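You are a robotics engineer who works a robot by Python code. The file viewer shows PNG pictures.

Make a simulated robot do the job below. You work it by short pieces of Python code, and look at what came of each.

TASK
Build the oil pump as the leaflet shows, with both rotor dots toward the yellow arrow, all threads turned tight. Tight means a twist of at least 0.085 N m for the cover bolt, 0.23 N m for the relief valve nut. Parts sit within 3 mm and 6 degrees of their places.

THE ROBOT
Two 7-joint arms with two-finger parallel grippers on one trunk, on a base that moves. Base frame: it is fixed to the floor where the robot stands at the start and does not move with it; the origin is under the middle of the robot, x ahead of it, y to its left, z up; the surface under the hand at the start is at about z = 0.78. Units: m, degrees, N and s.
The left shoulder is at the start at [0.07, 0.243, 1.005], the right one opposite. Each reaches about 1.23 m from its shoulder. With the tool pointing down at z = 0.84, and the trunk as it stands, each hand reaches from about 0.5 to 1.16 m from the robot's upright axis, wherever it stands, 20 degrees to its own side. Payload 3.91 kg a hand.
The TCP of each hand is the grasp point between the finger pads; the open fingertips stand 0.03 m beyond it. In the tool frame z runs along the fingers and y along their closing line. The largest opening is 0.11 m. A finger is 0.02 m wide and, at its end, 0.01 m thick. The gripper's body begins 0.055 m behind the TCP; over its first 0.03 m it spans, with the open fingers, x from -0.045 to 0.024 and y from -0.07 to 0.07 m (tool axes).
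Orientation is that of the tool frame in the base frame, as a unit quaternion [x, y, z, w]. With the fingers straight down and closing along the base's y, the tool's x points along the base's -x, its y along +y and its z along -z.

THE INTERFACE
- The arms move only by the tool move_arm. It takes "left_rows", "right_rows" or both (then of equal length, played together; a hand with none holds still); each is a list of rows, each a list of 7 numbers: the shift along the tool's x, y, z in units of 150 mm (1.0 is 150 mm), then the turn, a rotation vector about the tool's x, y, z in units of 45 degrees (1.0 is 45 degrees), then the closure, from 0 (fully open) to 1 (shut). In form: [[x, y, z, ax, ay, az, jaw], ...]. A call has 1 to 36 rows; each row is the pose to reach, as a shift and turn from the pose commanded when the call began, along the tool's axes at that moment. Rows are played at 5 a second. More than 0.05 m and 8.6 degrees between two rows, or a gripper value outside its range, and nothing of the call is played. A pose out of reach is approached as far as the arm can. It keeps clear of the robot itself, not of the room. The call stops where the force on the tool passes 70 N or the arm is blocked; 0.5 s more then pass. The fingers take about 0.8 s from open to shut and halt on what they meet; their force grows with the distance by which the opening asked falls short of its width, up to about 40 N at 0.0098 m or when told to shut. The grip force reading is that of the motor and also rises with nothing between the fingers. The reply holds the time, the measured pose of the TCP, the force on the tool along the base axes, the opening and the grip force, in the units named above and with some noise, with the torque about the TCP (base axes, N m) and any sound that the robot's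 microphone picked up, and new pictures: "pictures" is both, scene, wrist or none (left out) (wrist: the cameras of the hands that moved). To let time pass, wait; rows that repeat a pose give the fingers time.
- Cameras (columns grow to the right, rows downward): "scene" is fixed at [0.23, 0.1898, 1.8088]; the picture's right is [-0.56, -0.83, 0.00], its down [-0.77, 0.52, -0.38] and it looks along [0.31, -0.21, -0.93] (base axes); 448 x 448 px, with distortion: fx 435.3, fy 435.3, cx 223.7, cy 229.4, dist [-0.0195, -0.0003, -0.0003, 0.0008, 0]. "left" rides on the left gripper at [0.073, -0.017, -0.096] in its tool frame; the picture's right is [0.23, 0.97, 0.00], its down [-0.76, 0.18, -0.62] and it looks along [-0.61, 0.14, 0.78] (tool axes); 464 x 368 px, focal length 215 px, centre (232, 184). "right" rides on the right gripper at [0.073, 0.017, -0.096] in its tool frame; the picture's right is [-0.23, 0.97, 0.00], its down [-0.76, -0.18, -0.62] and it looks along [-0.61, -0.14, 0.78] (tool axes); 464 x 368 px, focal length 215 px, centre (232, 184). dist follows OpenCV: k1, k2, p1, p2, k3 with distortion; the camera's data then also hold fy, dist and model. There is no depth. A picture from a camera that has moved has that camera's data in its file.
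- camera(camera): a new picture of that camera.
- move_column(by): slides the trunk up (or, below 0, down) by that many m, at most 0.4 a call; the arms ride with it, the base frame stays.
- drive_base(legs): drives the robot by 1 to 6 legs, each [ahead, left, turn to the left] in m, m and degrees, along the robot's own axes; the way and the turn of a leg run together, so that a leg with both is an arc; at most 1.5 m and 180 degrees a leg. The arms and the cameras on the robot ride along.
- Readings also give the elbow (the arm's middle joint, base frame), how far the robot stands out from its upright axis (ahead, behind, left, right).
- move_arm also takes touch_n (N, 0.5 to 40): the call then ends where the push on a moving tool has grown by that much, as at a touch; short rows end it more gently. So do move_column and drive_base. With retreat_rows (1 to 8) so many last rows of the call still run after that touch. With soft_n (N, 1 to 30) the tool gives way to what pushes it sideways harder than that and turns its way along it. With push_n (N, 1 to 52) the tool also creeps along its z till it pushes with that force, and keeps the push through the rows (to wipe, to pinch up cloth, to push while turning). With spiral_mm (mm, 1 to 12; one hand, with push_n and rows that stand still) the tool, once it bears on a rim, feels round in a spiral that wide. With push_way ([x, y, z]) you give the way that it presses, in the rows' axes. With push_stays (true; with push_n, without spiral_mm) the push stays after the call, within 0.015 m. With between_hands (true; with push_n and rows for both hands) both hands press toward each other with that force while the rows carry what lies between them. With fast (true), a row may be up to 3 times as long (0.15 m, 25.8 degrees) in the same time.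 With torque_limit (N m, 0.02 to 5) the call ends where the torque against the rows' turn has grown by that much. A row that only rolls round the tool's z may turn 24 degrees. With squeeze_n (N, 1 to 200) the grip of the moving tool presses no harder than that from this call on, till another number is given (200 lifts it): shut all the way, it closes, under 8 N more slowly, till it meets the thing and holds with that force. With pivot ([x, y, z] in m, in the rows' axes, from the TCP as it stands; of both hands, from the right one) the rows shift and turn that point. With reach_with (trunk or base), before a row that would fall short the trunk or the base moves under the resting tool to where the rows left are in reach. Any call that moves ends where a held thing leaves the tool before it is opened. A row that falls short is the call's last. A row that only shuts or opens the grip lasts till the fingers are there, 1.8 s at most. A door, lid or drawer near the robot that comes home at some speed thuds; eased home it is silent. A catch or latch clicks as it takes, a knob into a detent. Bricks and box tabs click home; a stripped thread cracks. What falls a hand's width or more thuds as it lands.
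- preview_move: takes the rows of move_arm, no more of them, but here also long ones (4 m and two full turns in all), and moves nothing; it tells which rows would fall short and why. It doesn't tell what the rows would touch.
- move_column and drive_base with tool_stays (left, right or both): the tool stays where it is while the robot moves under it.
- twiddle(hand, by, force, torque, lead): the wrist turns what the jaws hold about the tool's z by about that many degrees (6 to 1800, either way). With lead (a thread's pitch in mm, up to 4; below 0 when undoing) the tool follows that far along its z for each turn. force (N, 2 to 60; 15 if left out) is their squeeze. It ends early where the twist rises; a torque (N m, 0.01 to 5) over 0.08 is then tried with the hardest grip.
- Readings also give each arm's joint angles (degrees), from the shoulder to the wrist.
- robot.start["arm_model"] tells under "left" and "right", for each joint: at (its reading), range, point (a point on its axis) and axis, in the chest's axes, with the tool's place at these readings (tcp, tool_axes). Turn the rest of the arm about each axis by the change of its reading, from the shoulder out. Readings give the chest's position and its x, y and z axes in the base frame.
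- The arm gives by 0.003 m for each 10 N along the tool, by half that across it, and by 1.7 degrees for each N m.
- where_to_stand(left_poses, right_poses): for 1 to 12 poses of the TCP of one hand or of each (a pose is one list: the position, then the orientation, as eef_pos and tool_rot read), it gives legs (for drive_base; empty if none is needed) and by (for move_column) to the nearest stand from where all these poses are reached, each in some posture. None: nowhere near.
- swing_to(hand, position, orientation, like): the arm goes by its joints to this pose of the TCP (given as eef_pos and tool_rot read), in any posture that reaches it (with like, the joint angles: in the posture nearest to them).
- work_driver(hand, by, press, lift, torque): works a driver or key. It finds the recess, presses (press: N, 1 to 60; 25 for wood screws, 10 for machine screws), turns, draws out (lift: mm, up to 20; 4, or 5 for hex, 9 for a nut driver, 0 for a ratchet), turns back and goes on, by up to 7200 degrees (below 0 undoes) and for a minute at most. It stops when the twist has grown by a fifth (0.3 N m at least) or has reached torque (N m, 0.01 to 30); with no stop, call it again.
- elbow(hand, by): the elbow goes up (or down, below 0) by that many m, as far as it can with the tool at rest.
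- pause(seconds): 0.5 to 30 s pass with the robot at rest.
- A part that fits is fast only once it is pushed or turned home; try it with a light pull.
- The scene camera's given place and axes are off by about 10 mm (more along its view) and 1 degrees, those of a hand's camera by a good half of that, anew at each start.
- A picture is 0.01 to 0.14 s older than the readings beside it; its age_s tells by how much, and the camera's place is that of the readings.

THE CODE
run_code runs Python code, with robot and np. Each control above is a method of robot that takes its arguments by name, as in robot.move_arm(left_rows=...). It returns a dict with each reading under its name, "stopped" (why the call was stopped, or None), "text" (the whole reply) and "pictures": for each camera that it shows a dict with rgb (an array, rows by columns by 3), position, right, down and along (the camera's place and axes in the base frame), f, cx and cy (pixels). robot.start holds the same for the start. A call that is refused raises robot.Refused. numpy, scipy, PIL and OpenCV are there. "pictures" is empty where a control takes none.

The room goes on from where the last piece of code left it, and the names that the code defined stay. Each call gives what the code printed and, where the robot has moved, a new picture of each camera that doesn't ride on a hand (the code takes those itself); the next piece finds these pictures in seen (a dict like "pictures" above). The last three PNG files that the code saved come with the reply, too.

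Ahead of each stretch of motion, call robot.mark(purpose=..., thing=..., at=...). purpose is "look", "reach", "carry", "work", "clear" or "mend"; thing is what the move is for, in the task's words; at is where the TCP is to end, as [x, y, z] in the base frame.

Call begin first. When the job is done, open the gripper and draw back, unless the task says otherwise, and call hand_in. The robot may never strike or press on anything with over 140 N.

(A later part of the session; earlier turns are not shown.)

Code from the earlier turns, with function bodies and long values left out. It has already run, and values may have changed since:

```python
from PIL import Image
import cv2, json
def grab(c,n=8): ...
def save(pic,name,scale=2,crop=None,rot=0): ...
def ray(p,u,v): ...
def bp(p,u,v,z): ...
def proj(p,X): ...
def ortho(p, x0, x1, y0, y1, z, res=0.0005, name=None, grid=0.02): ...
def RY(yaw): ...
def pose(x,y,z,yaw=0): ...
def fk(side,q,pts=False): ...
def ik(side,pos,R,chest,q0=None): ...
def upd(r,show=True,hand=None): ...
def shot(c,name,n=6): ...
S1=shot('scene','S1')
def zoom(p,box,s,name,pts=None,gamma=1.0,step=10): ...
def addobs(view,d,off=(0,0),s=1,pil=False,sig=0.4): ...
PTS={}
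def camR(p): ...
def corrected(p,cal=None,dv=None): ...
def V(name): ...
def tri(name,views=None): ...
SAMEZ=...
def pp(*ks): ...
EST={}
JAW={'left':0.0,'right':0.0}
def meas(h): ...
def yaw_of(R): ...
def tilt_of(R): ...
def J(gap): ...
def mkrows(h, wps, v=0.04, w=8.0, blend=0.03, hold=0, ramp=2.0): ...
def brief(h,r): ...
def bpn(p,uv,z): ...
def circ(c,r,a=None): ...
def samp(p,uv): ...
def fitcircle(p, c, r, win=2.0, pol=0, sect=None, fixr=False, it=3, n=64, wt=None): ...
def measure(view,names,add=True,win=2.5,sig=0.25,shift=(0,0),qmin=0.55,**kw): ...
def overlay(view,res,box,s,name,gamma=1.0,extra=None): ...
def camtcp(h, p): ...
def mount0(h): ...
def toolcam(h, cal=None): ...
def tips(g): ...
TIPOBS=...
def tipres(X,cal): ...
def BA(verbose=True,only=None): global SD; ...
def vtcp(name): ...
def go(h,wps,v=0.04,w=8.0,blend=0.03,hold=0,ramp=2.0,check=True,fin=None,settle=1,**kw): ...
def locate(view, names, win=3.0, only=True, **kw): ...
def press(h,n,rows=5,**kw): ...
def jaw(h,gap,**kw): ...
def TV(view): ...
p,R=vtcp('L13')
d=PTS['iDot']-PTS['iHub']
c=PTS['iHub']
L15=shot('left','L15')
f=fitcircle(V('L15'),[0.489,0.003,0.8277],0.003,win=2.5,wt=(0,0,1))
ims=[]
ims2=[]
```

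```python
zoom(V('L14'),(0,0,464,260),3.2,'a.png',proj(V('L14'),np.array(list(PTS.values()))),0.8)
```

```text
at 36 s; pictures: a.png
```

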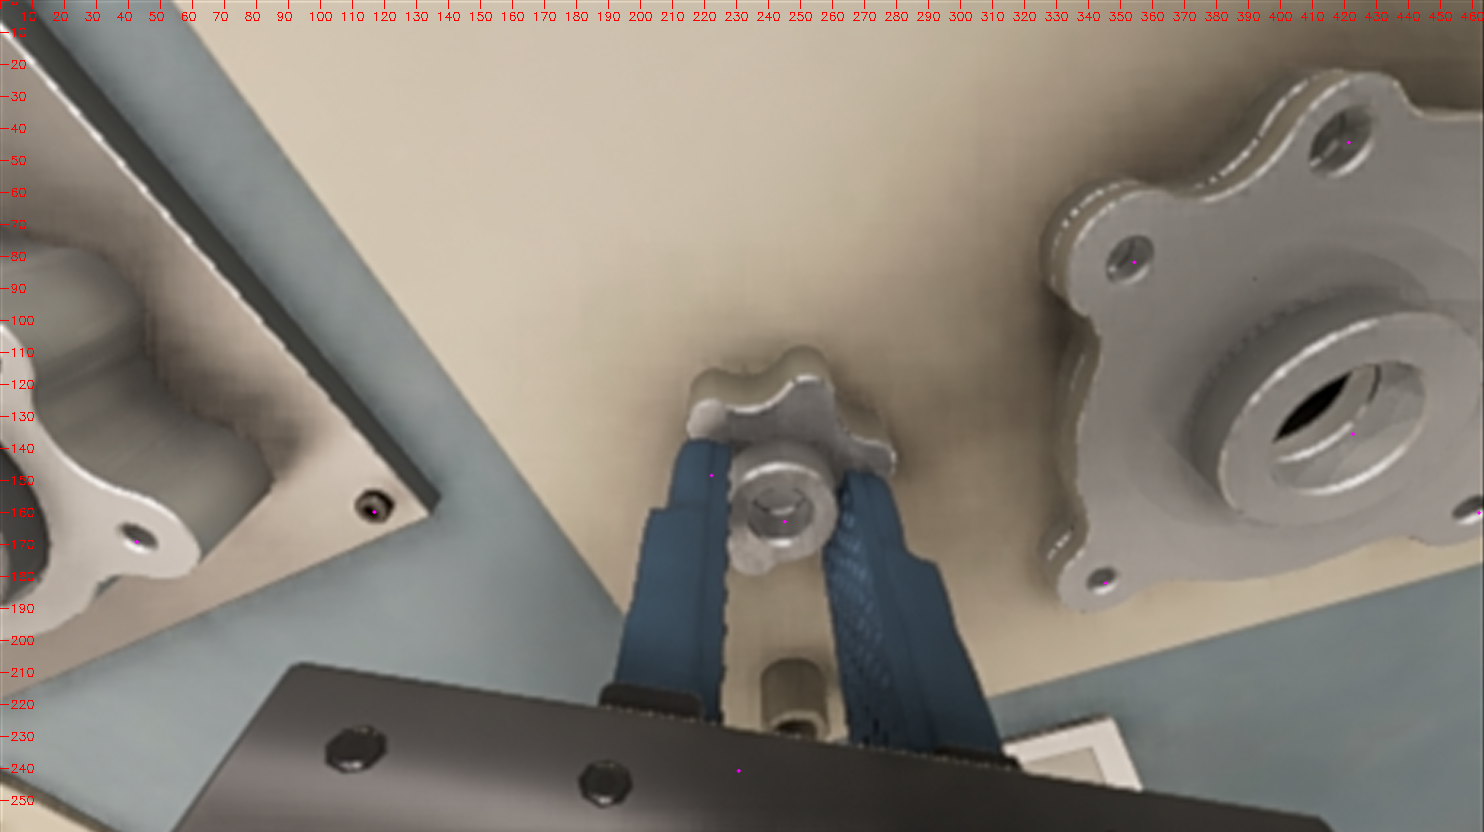

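```python
addobs('L14',dict(hFL=(138,537),fsFL=(374,507),cNR=(1130,259),cDN=(1342,141),cFR=(1101,580),cBoss=(1350,428)),(0,0),3.2,sig=0.45)
BA(only=['L14']); p,R=vtcp('L14'); print(p,yaw_of(R),tilt_of(R)); hub=R.inv().apply(PTS['iHub']-p); print('hub in tool',hub)
for v in ('L14','L15'):
    f=fitcircle(TV(v),hub,0.0066,win=2.5,pol=1); print(v,np.round(f['c']*1e3,2),round(f['r']*1e3,2),f['q'])
zoom(L15,(205,100,290,190),12,'a.png',proj(toolcam('left'),np.vstack([circ(hub,0.0066),circ(hub,0.012)])),0.7,5)
```

```text
cost obs 42.2 (n 378) extra 9.9 prior 17.0
scene [ 5.23 -6.29  3.24  0.01  0.54 -0.32] +- [3.27 3.68 1.57 0.2  0.17 0.09]
left [-6.83 -1.05 -4.86 -0.63 -0.37 -0.15] +- [0.29 0.45 0.78 0.11 0.1  0.07]
right [ 1.7  -5.4   7.97 -0.57 -0.17  0.43] +- [0.51 0.59 0.7  0.2  0.17 0.1 ]
L14 6 rms 0.35 worst cBoss [-0.48  0.41] [ 0.29  0.14  0.95 -0.01 -0.01  0.02]
[0.5788 0.1936 0.833 ] -36.959483544197646 [0.1253 0.0909]
hub in tool [0.001  0.0005 0.0196]
L14 [ 1.94  0.01 19.61] 6.53 0.796875
L15 [ 1.59  0.04 19.61] 6.21 0.75
at 36 s; pictures: a.png
```

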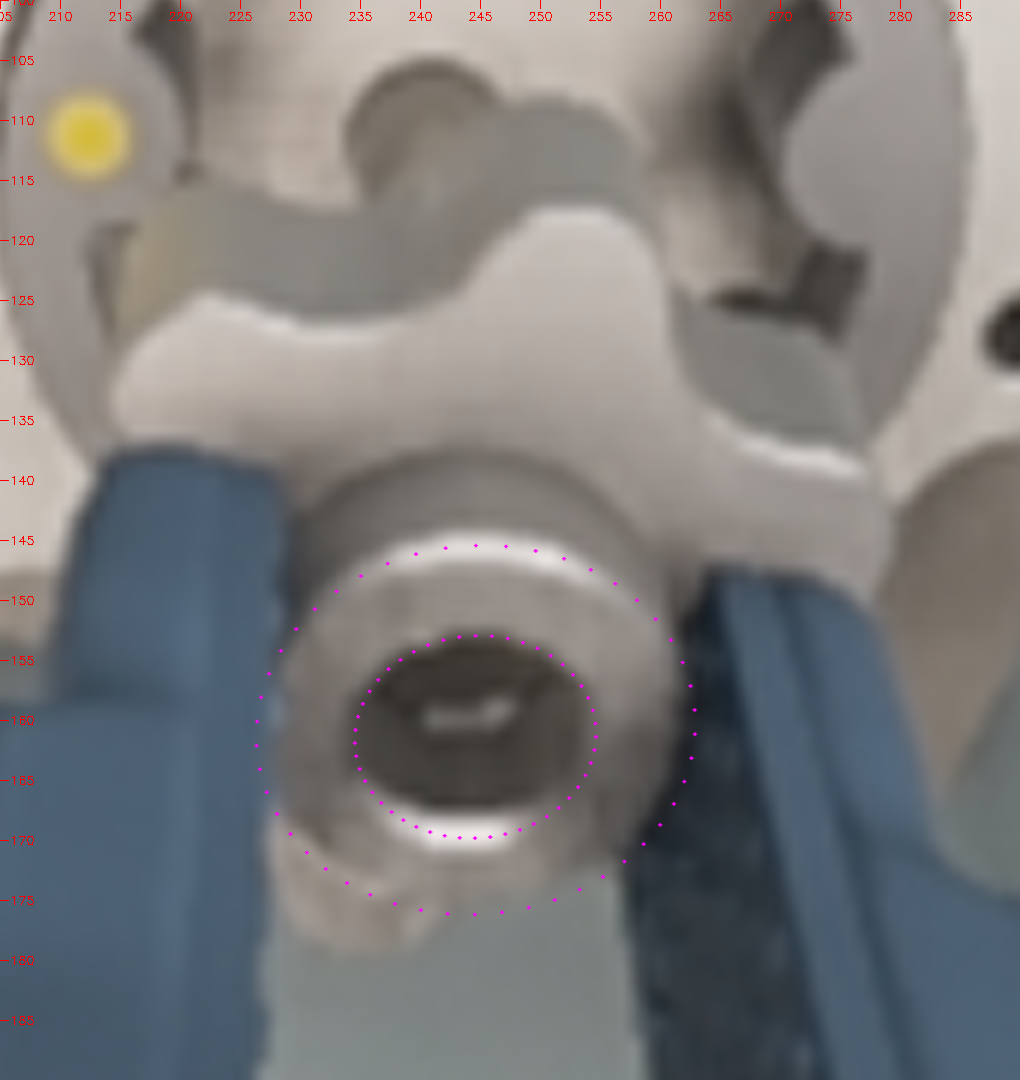

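```python
EST['left']=vtcp('L15')
r=go('left',[((0.4900,0.0308,0.918),2,None),((0.4900,0.0308,0.854),2,None)],v=0.005,ramp=1,blend=0.001,touch_n=7)
L16=shot('left','L16')
res=locate('L16',['hNR','hNL','hDL','hDN','hValve','fsFR','fsNL'])
overlay('L16',res,(70,20,390,240),4.5,'a.png',0.8)
```

```text
t=39.7 left pos [489.3  30.3 859.3] est [489.3  30.3 859.3] yaw 2.29 tilt [0.22 0.23] F [-0.1, 1.6, -1.3] T [0.03, -0.04, 0.03] gap 0.0237 gf 27.9 q [91.6, 34.4, -86.6, 114.8, 92.2, -93.4, 82.7] stopped: stopped in row 15 (left hand): the force on the tool changed by as much as was asked; the commanded pose now lies on the row's line, as far along as the tool got
   >> left joints allow a turn about the tool's z of: [250.0, -90.0]
   >> stopped in row 15 (left hand): the force on the tool changed by as much as was asked; the commanded pose now lies on the row's line, as far along as the tool got
hNR       c [451.41  -5.9  817.93] r 3.57 dpx [-0.16 -0.14] q 0.75 mad 0.19 
hNL       c [451.36  74.31 817.94] r 3.48 dpx [0.12 0.29] q 0.73 mad 0.06 
hDL       c [488.95  83.03 817.88] r 3.96 dpx [-0.03 -0.14] q 0.92 mad 0.10 
hDN       c [441.43  26.25 817.93] r 4.56 dpx [0.04 0.14] q 0.77 mad 0.11 
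hValve    c [490.02 -58.07 824.71] r 6.88 dpx [0.16 0.09] q 0.62 mad 0.20 
fsFR      c [550.62 -81.93 790.49] r 4.91 dpx [-0.1   0.02] q 0.61 mad 0.21 
fsNL      c [428.38  99.8  790.48] r 4.63 dpx [ 0.06 -0.12] q 0.56 mad 0.26 
cost obs 44.1 (n 392) extra 9.9 prior 17.2
scene [ 5.13 -6.11  3.27  0.02  0.55 -0.31] +- [3.27 3.68 1.56 0.2  0.17 0.09]
left [-6.8  -1.07 -4.88 -0.64 -0.38 -0.15] +- [0.29 0.45 0.78 0.11 0.1  0.07]
right [ 1.7  -5.4   7.96 -0.57 -0.16  0.43] +- [0.5  0.58 0.7  0.2  0.17 0.1 ]
L16 7 rms 0.18 worst hNL [-0.1  -0.28] [ 0.08 -0.35 -0.1  -0.   -0.02  0.02]
vision tcp [490.14  30.03 858.9 ] yaw 2.22 tilt [0.28 0.15]  minus est [ 0.84 -0.27 -0.4 ]
at 40 s; pictures: scene, a.png
```

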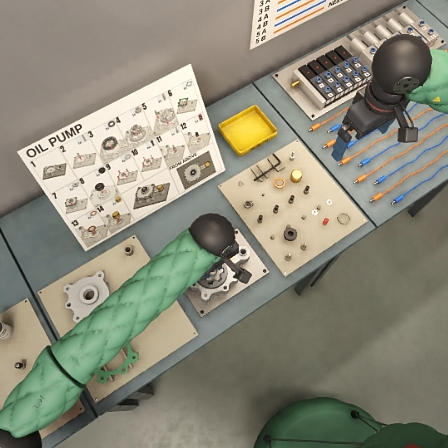

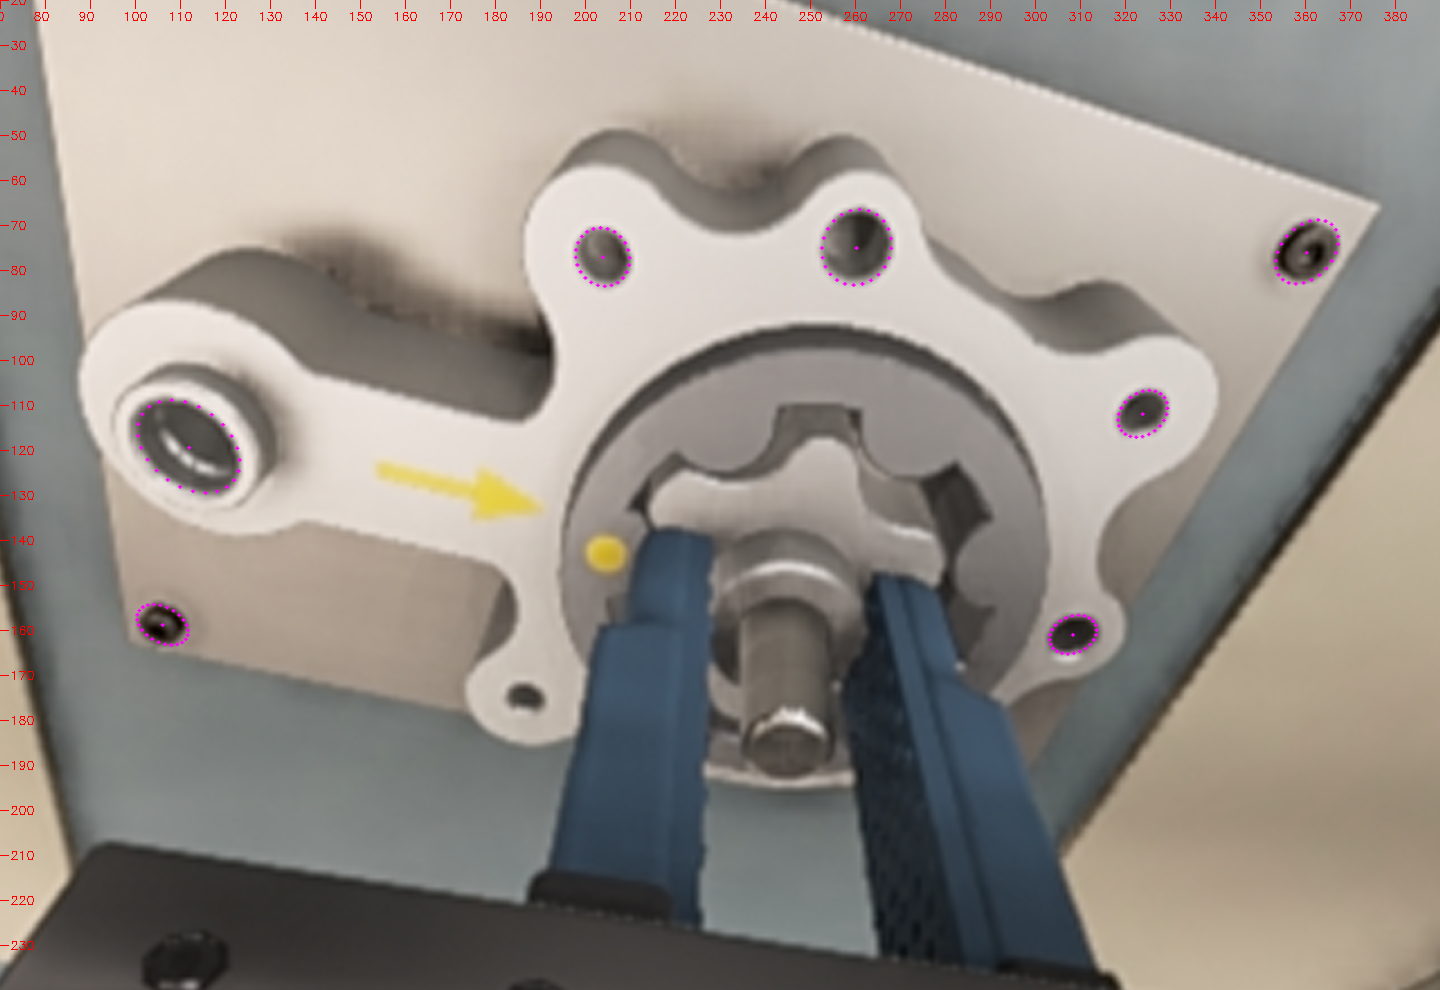

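```python
pp('gFR','gFL','gNL','gNR','gDL','gDN')
gc=np.mean([PTS[k] for k in('gFR','gFL','gNL','gNR')],0); hc=np.mean([PTS[k] for k in('hFR','hFL','hNL','hNR')],0); print(gc,hc)
def drawgrip(im,c0,res,ang,gap):
    n=im.shape[0]//2
    u=np.array([np.cos(np.radians(ang)),np.sin(np.radians(ang))]); w=np.array([-u[1],u[0]])
    for s in(-1,1):
        P=[np.array(c0)+s*u*(gap/2+a)+w*b for a,b in((0,-.01),(0,.01),(.01,.01),(.01,-.01))]
        cv2.polylines(im,[np.array([[n-p[1]/res,n-p[0]/res] for p in P]).astype(np.int32)],True,(255,0,0),1)
a=ortho(V('S1'),gc[0]-.07,gc[0]+.07,gc[1]-.07,gc[1]+.07,gc[2],0.0002)[:700,:700].copy()
b=ortho(V('L5'),hc[0]-.07,hc[0]+.07,hc[1]-.07,hc[1]+.07,hc[2],0.0002)[:700,:700].copy()
for im in(a,b):
    drawgrip(im,(0,0),0.0002,165,0.096); cv2.circle(im,(350,350),240,(0,0,255),1); cv2.circle(im,(350,350),195,(0,0,255),1)
Image.fromarray(np.hstack([a,b])).save('a.png')
```

```text
gFR [501.8 283.5 793.6] [0.8 0.8 1.5]
gFL [501.5 364.1 793.6] [0.7 0.7 1.5]
gNL [426.2 363.6 793.6] [0.9 0.9 1.5]
gNR [425.8 283.5 793.6] [0.9 0.8 1.5]
gDL [463.9 373.  793.6] [0.9 0.9 1.5]
gDN [415.7 315.1 793.6] [0.9 0.8 1.5]
[0.4638 0.3237 0.7936] [0.4893 0.0342 0.8179]
at 40 s; pictures: a.png
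```

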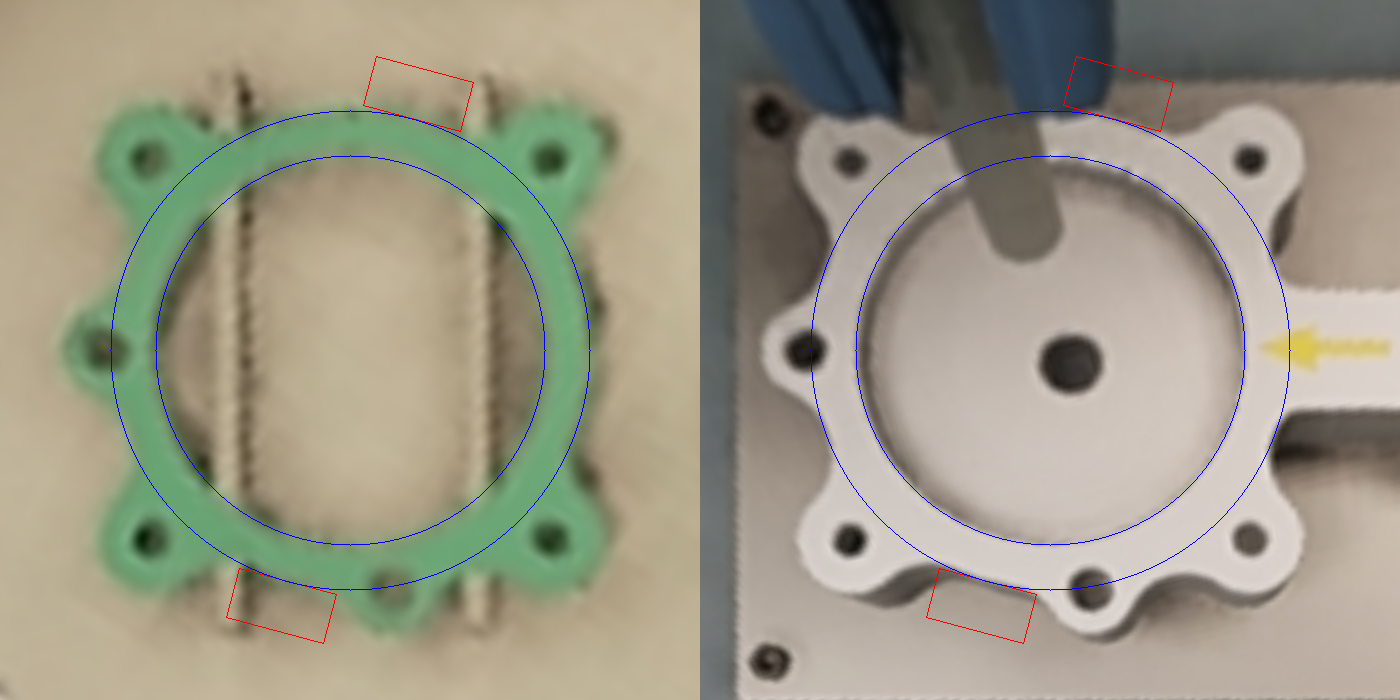

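```python
for nm,(a,b) in dict(d1=(594,907),d2=(703,835)).items(): print(nm,bp(V('S1'),205+a/7-0.43,125+b/7-0.43,0.808))
def go2(wl,wr,v=0.04,w=8.0,blend=0.025,**kw):
    rl,el,jl=mkrows('left',wl,v,w,blend); rr,er,jr=mkrows('right',wr,v,w,blend)
    n=max(len(rl),len(rr)); rl+=[rl[-1]]*(n-len(rl)); rr+=[rr[-1]]*(n-len(rr))
    pv=robot.preview_move(left_rows=rl,right_rows=rr)
    if 'every row is in reach' not in pv['text']: print('PREVIEW:',pv['text']); raise RuntimeError('reach')
    r=upd(robot.move_arm(left_rows=rl,right_rows=rr,**kw),False); JAW['left'],JAW['right']=jl,jr
    if r['stopped']: EST['left'],EST['right']=meas('left'),meas('right')
    else: EST['left'],EST['right']=el,er
    brief('left',r); brief('right',r); return r
EST['left']=vtcp('L16'); p=EST['left'][0]
EST['right']=vtcp('R1')
robot.mark(purpose='clear',thing='inner rotor',at=[p[0],p[1],0.92])
r=go('left',[((p[0],p[1],p[2]+0.001),None,0.04)],v=0.004,ramp=0,hold=1)
robot.mark(purpose='reach',thing='dowel pin',at=[0.422,-0.152,0.83])
r=go2([((p[0],p[1],0.925),None,0.045),((0.4638,0.328,0.925),0,0.11)],[((0.422,-0.152,0.94),0,0.05)])
L17=shot('left','L17'); R2=shot('right','R2'); S3=shot('scene','S3')
zoom(V('R2'),(0,0,464,260),3.2,'a.png',proj(V('R2'),np.array(list(PTS.values()))),1.0)
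ortho(V('S3'),0.43,0.55,-0.07,0.095,0.8277,0.00015,'b.png',0.01)
```

```text
d1 [ 0.4245 -0.1521  0.808 ]
d2 [ 0.4245 -0.2001  0.808 ]
t=40.7 left pos [489.5  30.8 859.6] est [490.1  30.  859.9] yaw 2.29 tilt [0.11 0.35] F [0.0, 0.8, -0.5] T [-0.01, -0.01, -0.01] gap 0.0405 gf 0.1 q [91.7, 34.3, -86.6, 114.7, 92.3, -93.5, 82.7] stopped: None
   >> left joints allow a turn about the tool's z of: [250.0, -90.0]
t=44.4 left pos [463.9 326.4 924.8] est [463.8 328.  925. ] yaw -0.23 tilt [-0.34  0.12] F [-0.9, -0.3, -0.5] T [0.0, 0.05, 0.01] gap 0.1072 gf 0.0 q [94.0, 64.9, -81.6, 120.7, 97.6, -99.6, 56.5] stopped: None
   >> left joints allow a turn about the tool's z of: [220.0, -110.0]
   >> right joints allow a turn about the tool's z of: [280.0, -70.0]
t=44.4 right pos [ 421.3 -153.2  941.3] est [ 422. -152.  940.] yaw -0.11 tilt [-0.11 -0.23] F [0.2, 0.7, -0.1] T [-0.03, 0.03, 0.01] gap 0.0501 gf 0.0 q [100.1, 49.3, -85.9, 125.6, -78.3, 95.7, -102.9] stopped: None
   >> left joints allow a turn about the tool's z of: [220.0, -110.0]
   >> right joints allow a turn about the tool's z of: [280.0, -70.0]
at 44 s; pictures: scene, a.png, b.png
```

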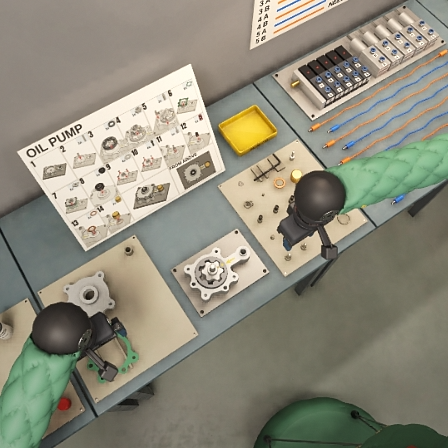

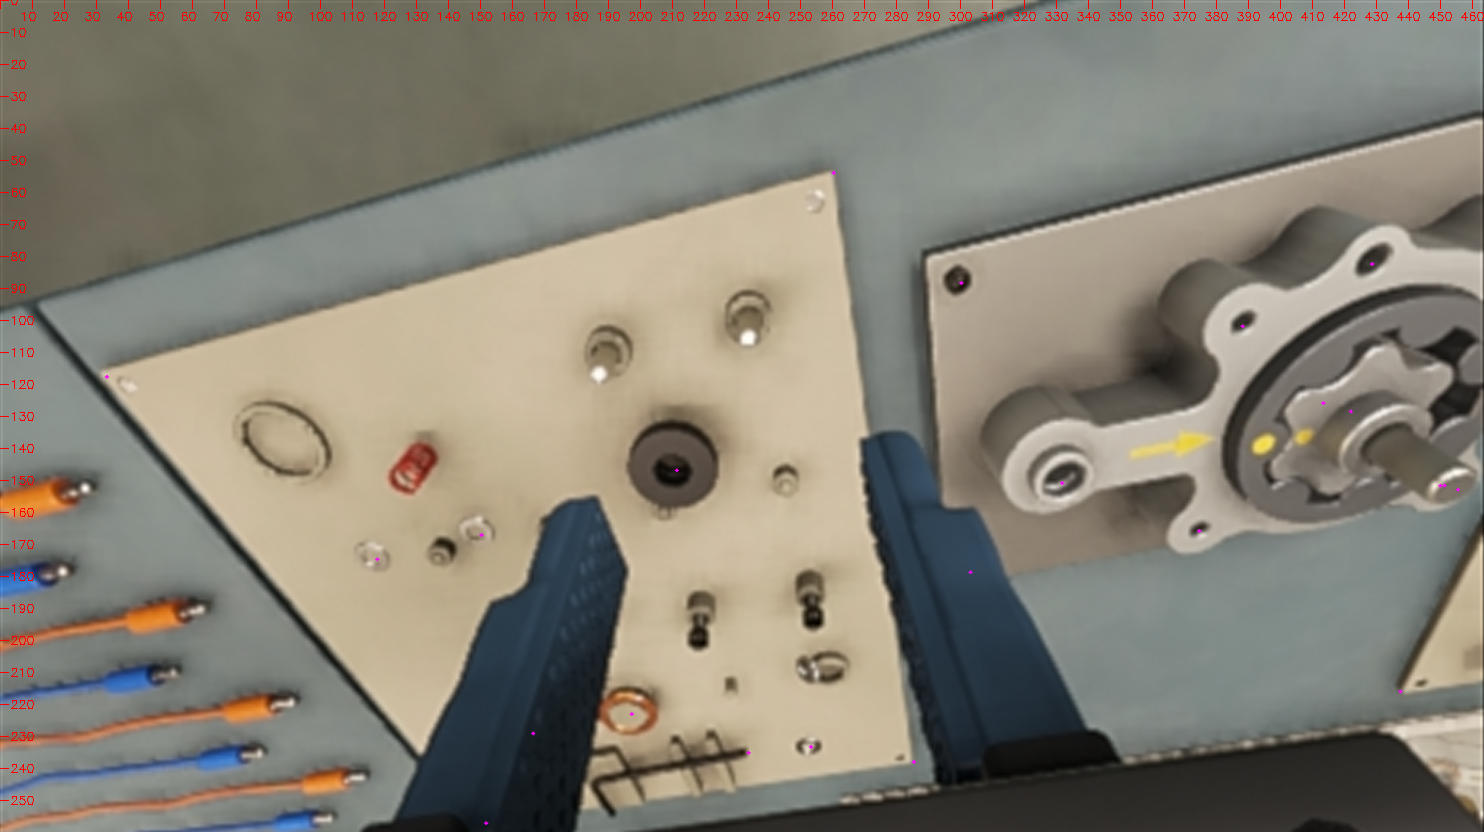

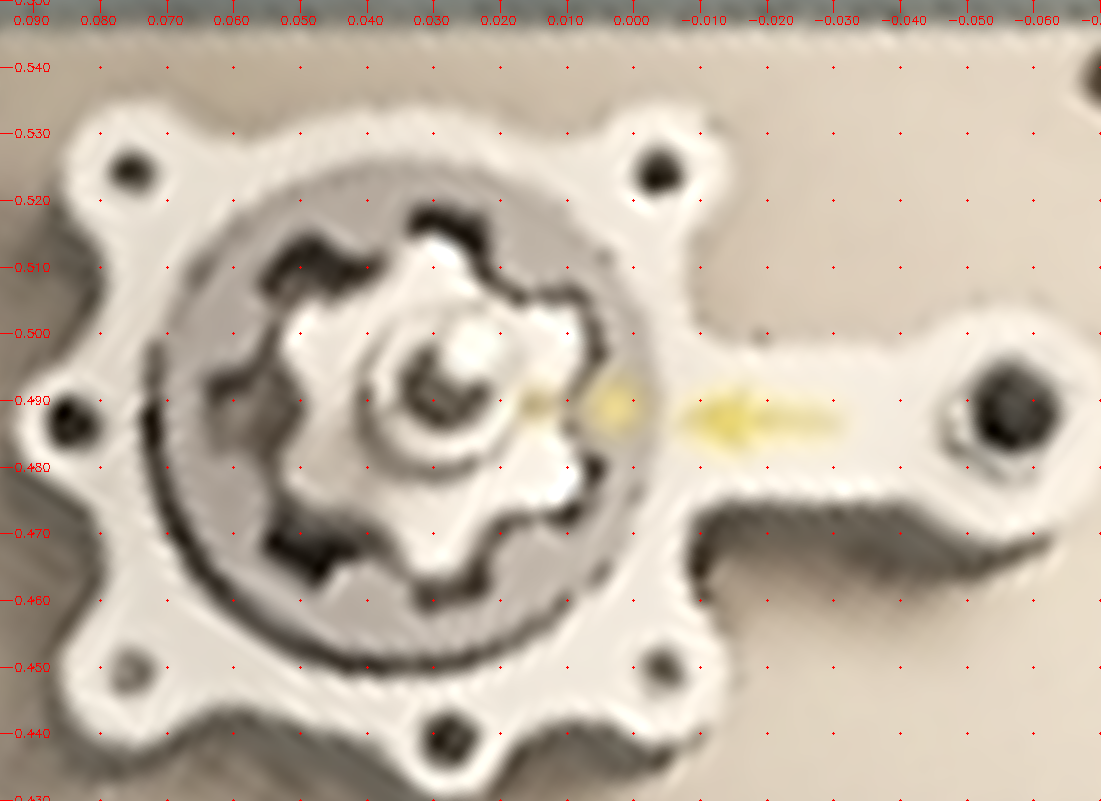

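```python
zoom(R2,(20,45,200,200),8,'a.png',None,1.0)
zoom(R2,(170,45,320,260),6,'b.png',None,1.0)
zoom(R2,(280,60,464,230),7,'c.png',None,1.0)
```

```text
at 44 s; pictures: a.png, b.png, c.png
```

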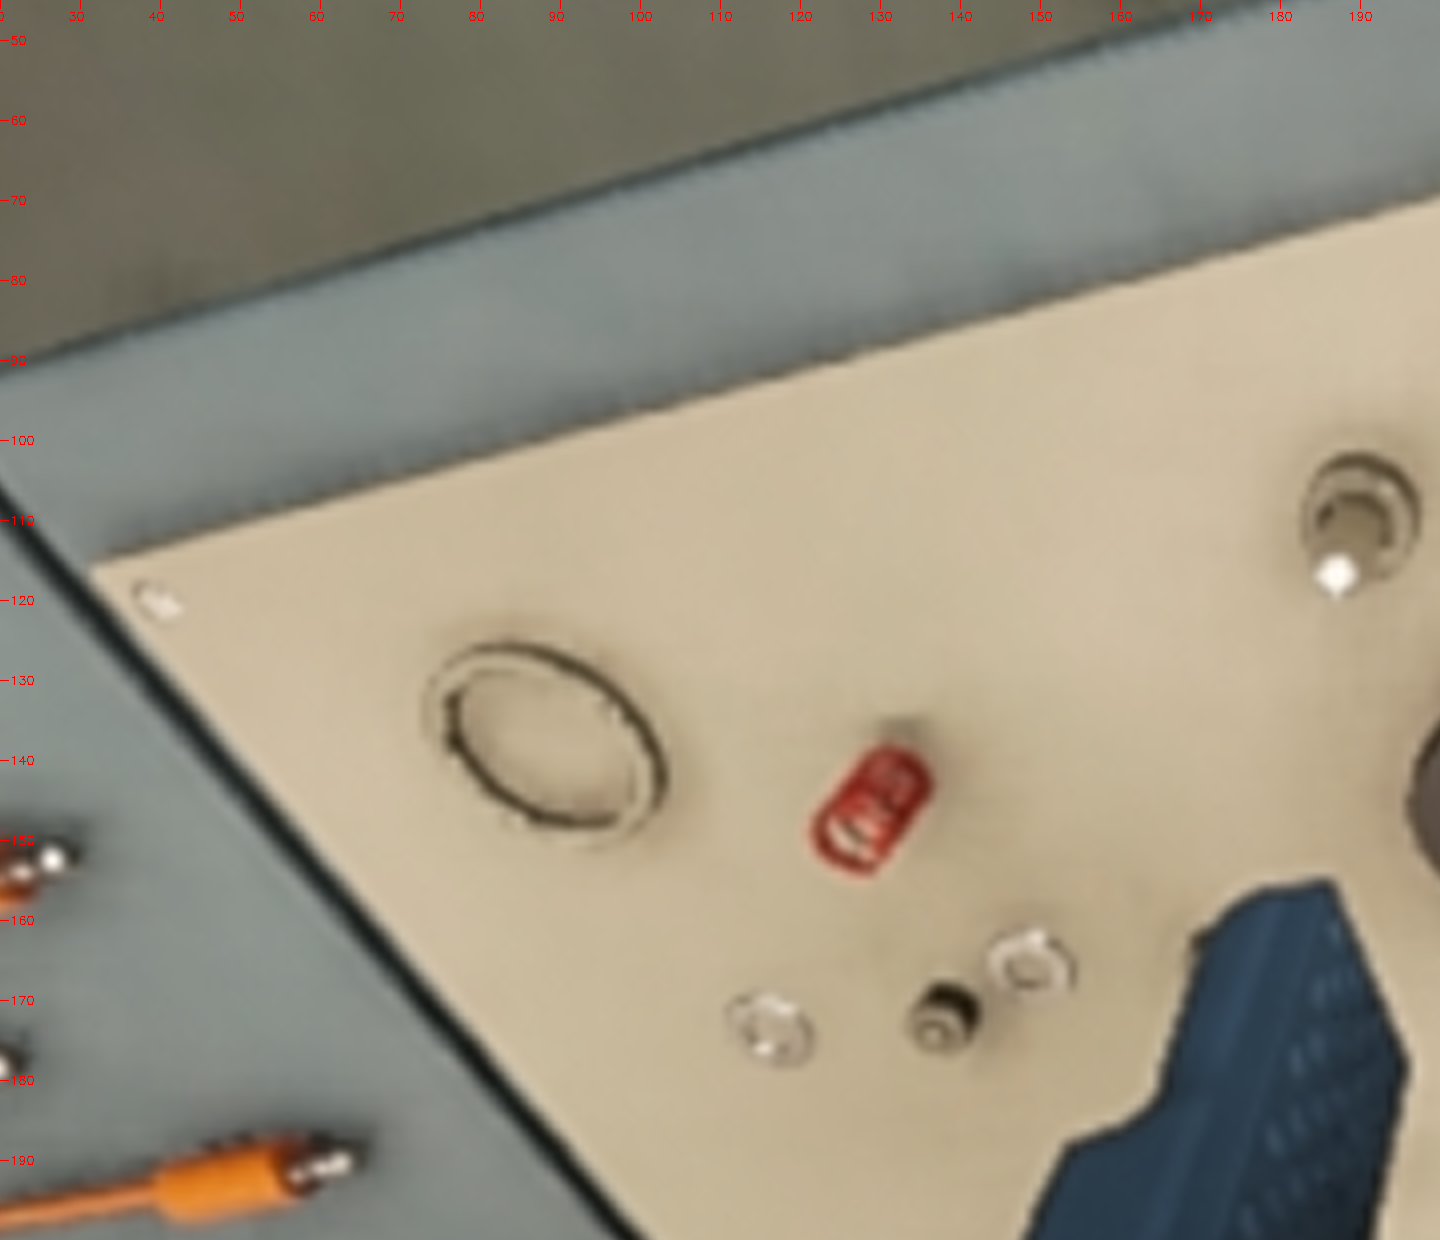

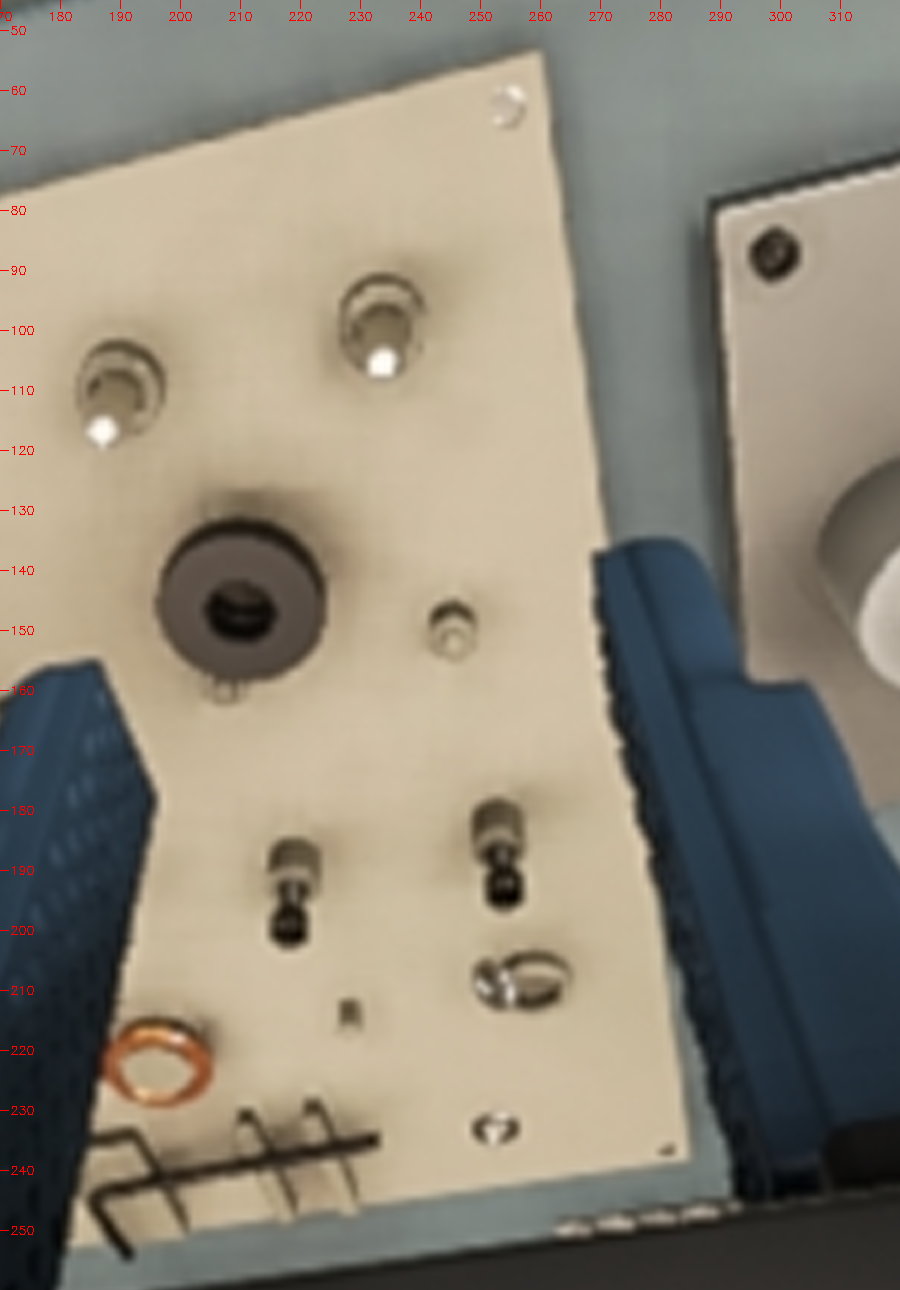

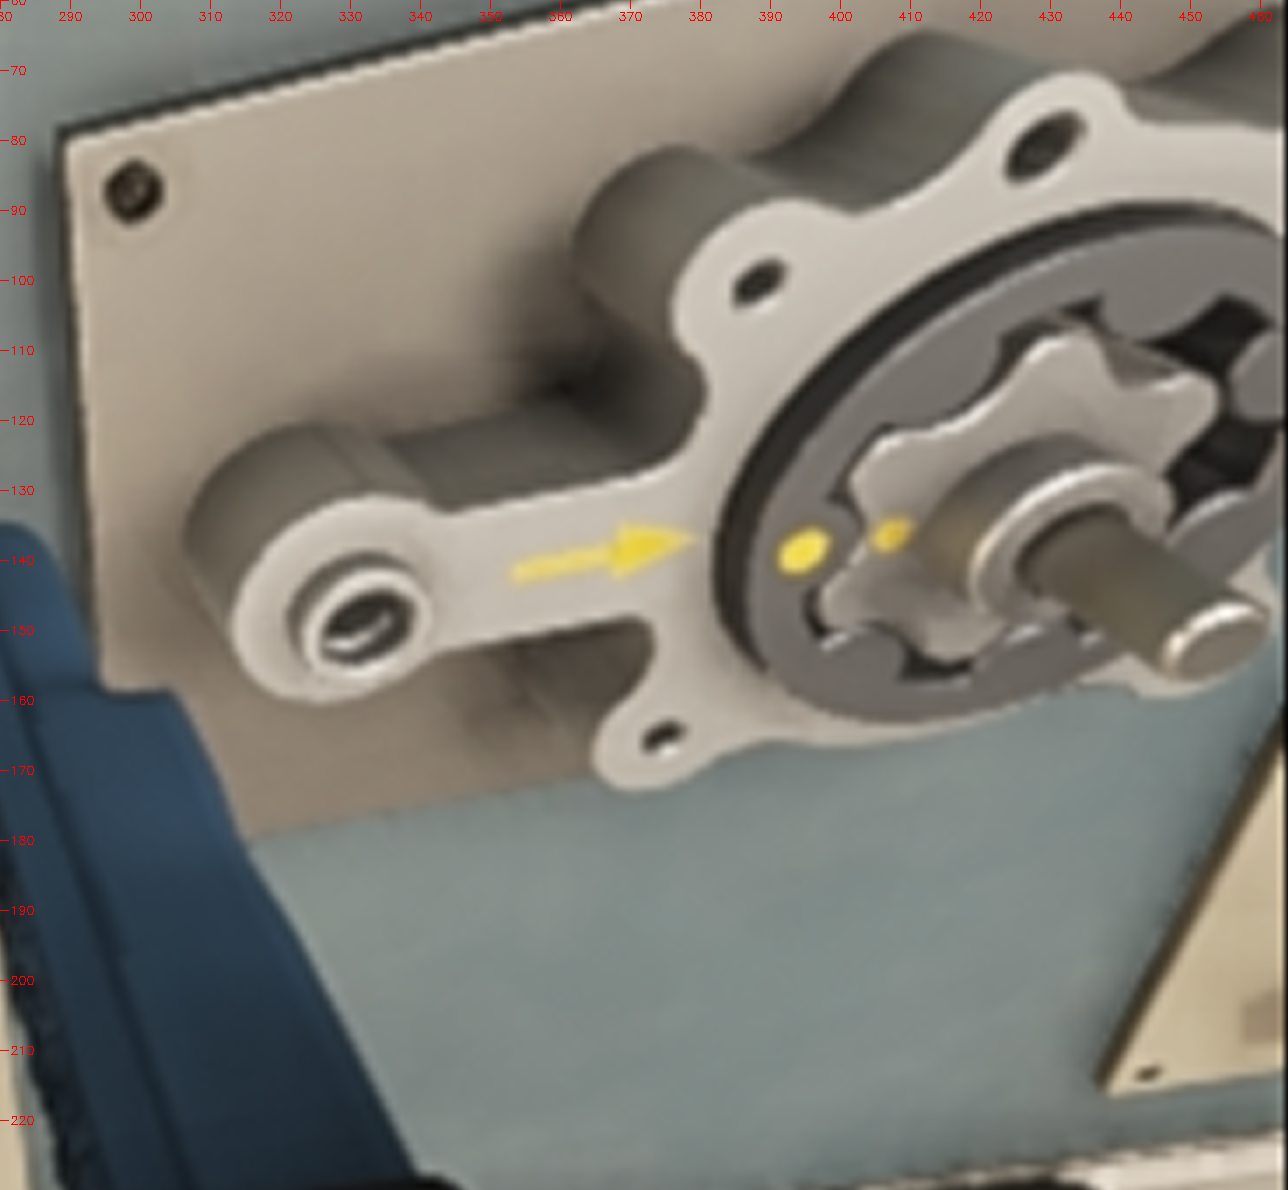

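```python
addobs('R2',dict(tR_NR=(88,567),w1=(770,1027),w2=(1031,966),spring=(846,843),d2=(1336,574),pegW4=(933,1032),ringC=(541,742)),(20,45),8)
addobs('R2',dict(tR_NL=(542,50),d1=(382,362),seal=(241,606),pegW1=(454,637),b1=(505,889),b2=(289,927),cu=(158,1064),w3=(495,1128),tR_FL=(690,1160),keyEnd=(379,1139),fsNR=(774,253)),(170,45),6)
addobs('R2',dict(hNR=(759,282),hDN=(1044,148),hFR=(663,737),hValve=(366,626),tL_FR=(1108,1093),sTop=(1217,641)),(280,60),7)
TIPOBS+=[('right',0.0501,-1,1,20+1333/8,45+878/8),('right',0.0501,-1,-1,20+1411/8,45+1068/8),('right',0.0501,1,1,170+593/6,45+551/6)]
addobs('L11',dict(sTop=(762,722)),(50,0),4); addobs('L12',dict(sTop=(760,803)),(50,0),4)
BA(only=['R0','R1','R2','S1'])
zoom(S1,(215,135,375,285),9,'a.png',proj(V('S1'),np.array(list(PTS.values()))),1.0)
```

```text
cost obs 49.5 (n 444) extra 16.1 prior 18.6
scene [ 4.19 -7.02  2.35 -0.04  0.62 -0.26] +- [3.06 3.43 1.44 0.19 0.16 0.08]
left [-6.71 -1.1  -5.58 -0.67 -0.43 -0.1 ] +- [0.27 0.44 0.7  0.11 0.09 0.07]
right [ 1.75 -4.87  7.75 -0.36 -0.21  0.43] +- [0.32 0.47 0.67 0.14 0.11 0.08]
S1 44 rms 0.24 worst cFL [ 0.62 -0.08] [0. 0. 0. 0. 0. 0.]
R1 11 rms 0.34 worst hValve [ 0.55 -0.17] [ 0.33  0.16  0.33  0.02 -0.03 -0.02]
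R0 5 rms 0.37 worst tR_FL [0.18 0.49] [ 0.45 -0.61  0.33 -0.05 -0.05 -0.05]
R2 24 rms 0.21 worst hValve [-0.35  0.43] [ 1.42  0.39 -0.09 -0.01 -0.02  0.05]
at 44 s; pictures: a.png
```

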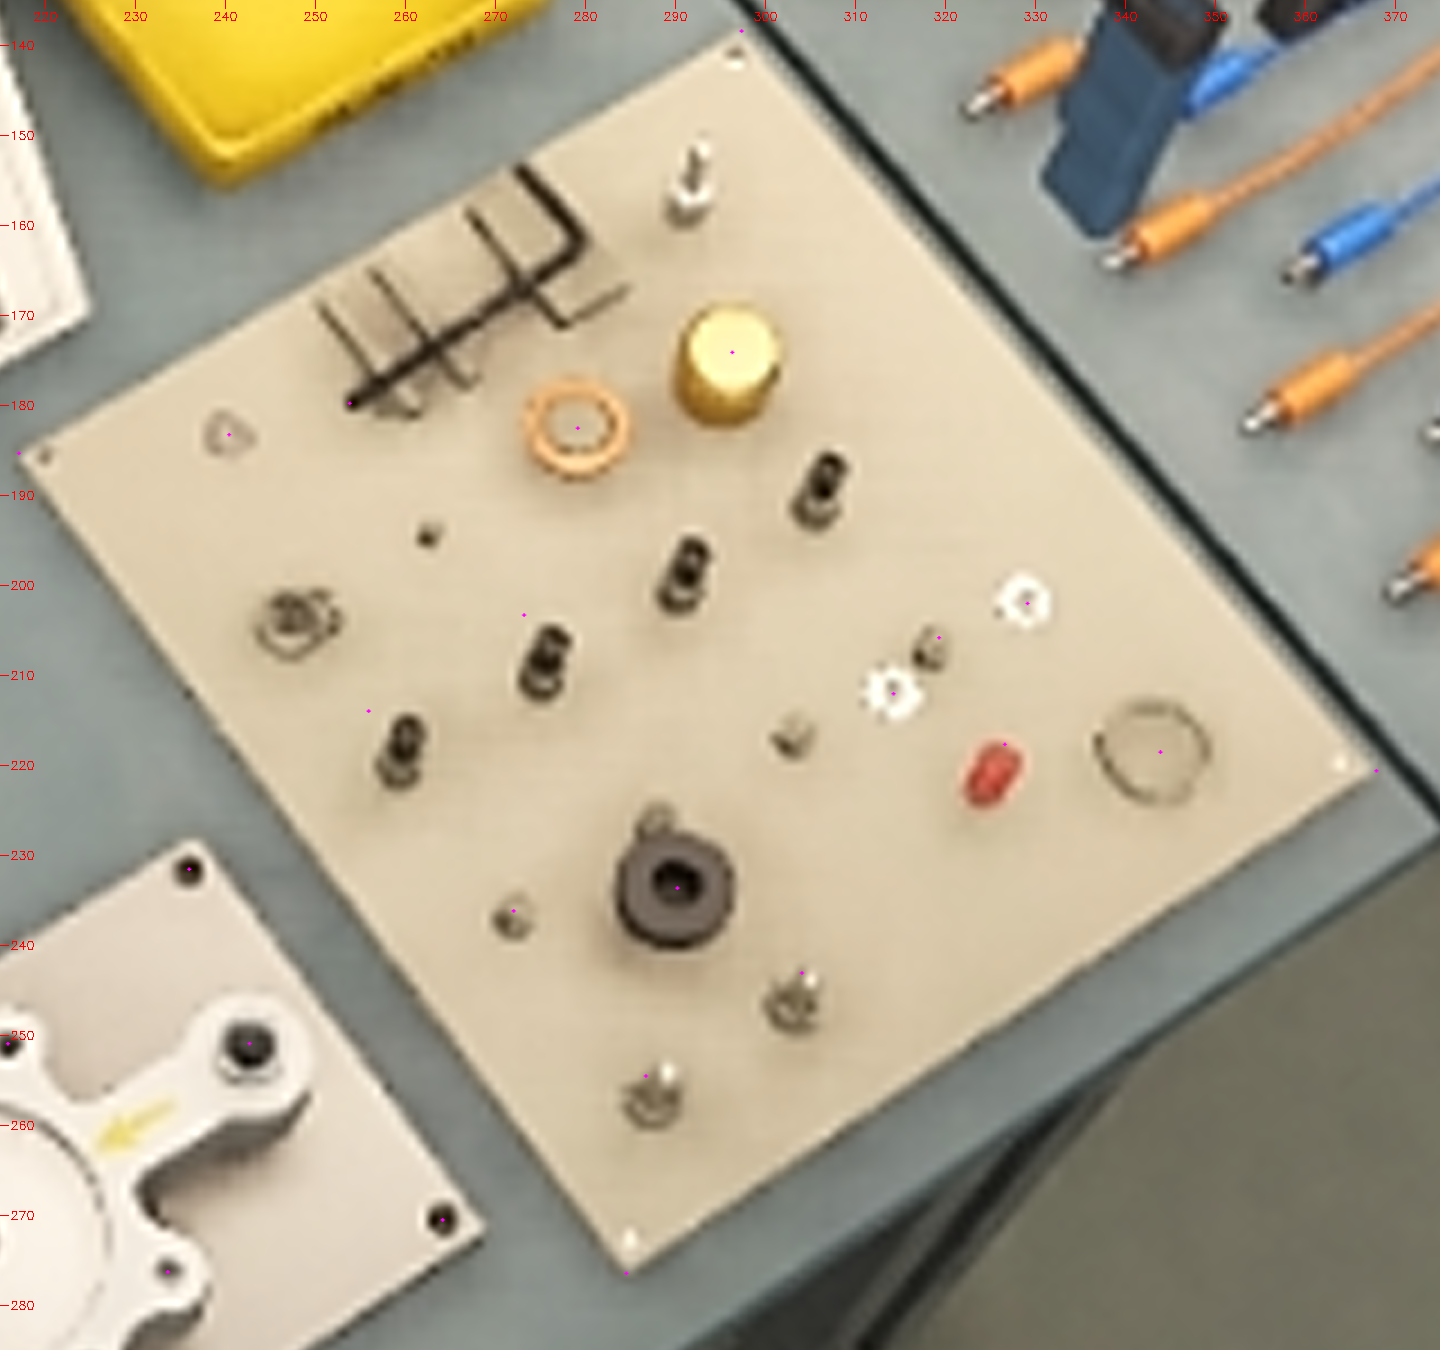

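```python
addobs('S1',dict(d1=(668,1073),d2=(809,979),b1=(408,731),b2=(554,642),b3=(693,553),b4=(831,468),spring=(1004,762),ringC=(1154,750),piston=(701,150),pegW1=(516,911),pegW4=(933,644)),(215,135),9,sig=0.35)
addobs('R1',dict(b1=(1100,487),b2=(910,534),b3=(728,579),b4=(551,621),spring=(535,200),ringC=(326,168),piston=(517,949),pegW1=(1088,242),pegW4=(511,392)),(160,0),6,sig=0.45)
addobs('R0',dict(piston=(559,143)),(0,0),2.5,True,sig=0.6)
SAMEZ+= [['d1','d2'],['b1','b2','b3','b4'],['pegW1','pegW4']]
BA(only=['R0','R1','R2','S1']); pp('d1','d2','b1','b2','b3','b4','spring','ringC','piston','pegW1','pegW4','w1','w2','w3','seal','cu','nut','keyEnd','tR_NL','hDL','hDN','hValve','sTop','_finger')
p,R=vtcp('R2'); print(p,yaw_of(R),tilt_of(R))
```

```text
cost obs 57.5 (n 486) extra 16.2 prior 18.9
scene [ 3.37 -7.85  2.19 -0.09  0.67 -0.25] +- [3.01 3.36 1.4  0.18 0.16 0.07]
left [-6.71 -1.07 -5.59 -0.66 -0.43 -0.1 ] +- [0.27 0.44 0.7  0.11 0.09 0.07]
right [ 1.72 -4.86  7.76 -0.36 -0.2   0.43] +- [0.31 0.47 0.67 0.14 0.11 0.08]
S1 55 rms 0.26 worst cFL [ 0.61 -0.08] [0. 0. 0. 0. 0. 0.]
R1 20 rms 0.33 worst nut [-0.26  0.53] [ 0.38  0.28  0.27  0.02 -0.02 -0.02]
R0 6 rms 0.41 worst piston [-0.16  0.62] [ 0.53 -0.71  0.42 -0.05 -0.05 -0.04]
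R2 24 rms 0.26 worst hValve [-0.33  0.43] [ 1.42  0.4  -0.2   0.   -0.03  0.03]
d1 [ 423.2 -150.5  811. ] [1.1 0.7 3.1]
d2 [ 423.2 -199.9  811. ] [1.1 1.1 3.1]
b1 [ 543.3 -150.7  811.5] [0.8 0.5 1.1]
b2 [ 543.1 -200.8  811.5] [0.8 0.6 1.1]
b3 [ 543.6 -250.7  811.5] [0.9 0.8 1.1]
b4 [ 543.4 -300.8  811.5] [0.9 0.8 1.1]
spring [ 445.5 -286.2  806.6] [0.7 0.8 1.4]
ringC [ 427.6 -335.2  787.2] [0.7 0.9 1.5]
piston [ 643.9 -330.3  820.3] [1.2 0.9 2.3]
pegW1 [ 488.2 -150.4  793. ] [0.7 0.5 1.2]
pegW4 [ 487.5 -300.2  793.1] [0.8 0.8 1.2]
w1 [ 485.4 -333.9  784.8] [0.8 0.8 1.1]
w2 [ 484.3 -283.3  784.8] [0.7 0.7 1.1]
w3 [ 659.3 -171.8  784.8] [0.9 0.7 1.1]
seal [ 467.6 -189.8  798.8] [0.7 0.6 1.3]
cu [ 601.4 -255.9  792.1] [1.  0.7 1.5]
nut [ 592.7 -304.3  802.7] [0.9 0.8 1.9]
keyEnd [ 644.4 -203.9  794.3] [0.9 0.6 1.3]
tR_NL [ 389.  -115.5  784. ] [0.6 0.5 0.9]
hDL [488.5  83.1 818.4] [0.4 0.3 0.8]
hDN [440.8  26.2 818.5] [0.4 0.3 0.8]
hValve [489.1 -58.  825.6] [0.5 0.4 0.9]
sTop [489.8  30.8 864.1] [0.5 0.3 0.8]
_finger [ 9.3  0.8 29.9] [0.1 0.2 0.5]
[ 0.4225 -0.1531  0.9406] -0.08671678193823884 [-0.0841 -0.1614]
at 44 s; pictures: none, as the robot has not moved
```

```python
EST['right']=vtcp('R2')
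r=go('right',[((0.4232,-0.1505,0.852),9,0.03)],v=0.03)
R3=shot('right','R3')
zoom(V('R3'),(0,0,464,260),3.2,'a.png',proj(V('R3'),np.array(list(PTS.values()))),1.0)
zoom(V('R3'),(140,100,290,230),9,'b.png',proj(V('R3'),np.array(list(PTS.values()))),0.8)
```

```text
t=46.2 right pos [ 421.7 -150.4  851.4] est [ 423.2 -150.5  852. ] yaw 9.18 tilt [0. 0.] F [-0.2, 0.5, -0.4] T [-0.02, 0.0, 0.03] gap 0.0302 gf 0.2 q [93.7, 49.5, -89.7, 127.0, -86.6, 91.0, -111.8] stopped: None
   >> right joints allow a turn about the tool's z of: [280.0, -60.0]
at 46 s; pictures: scene, a.png, b.png
```

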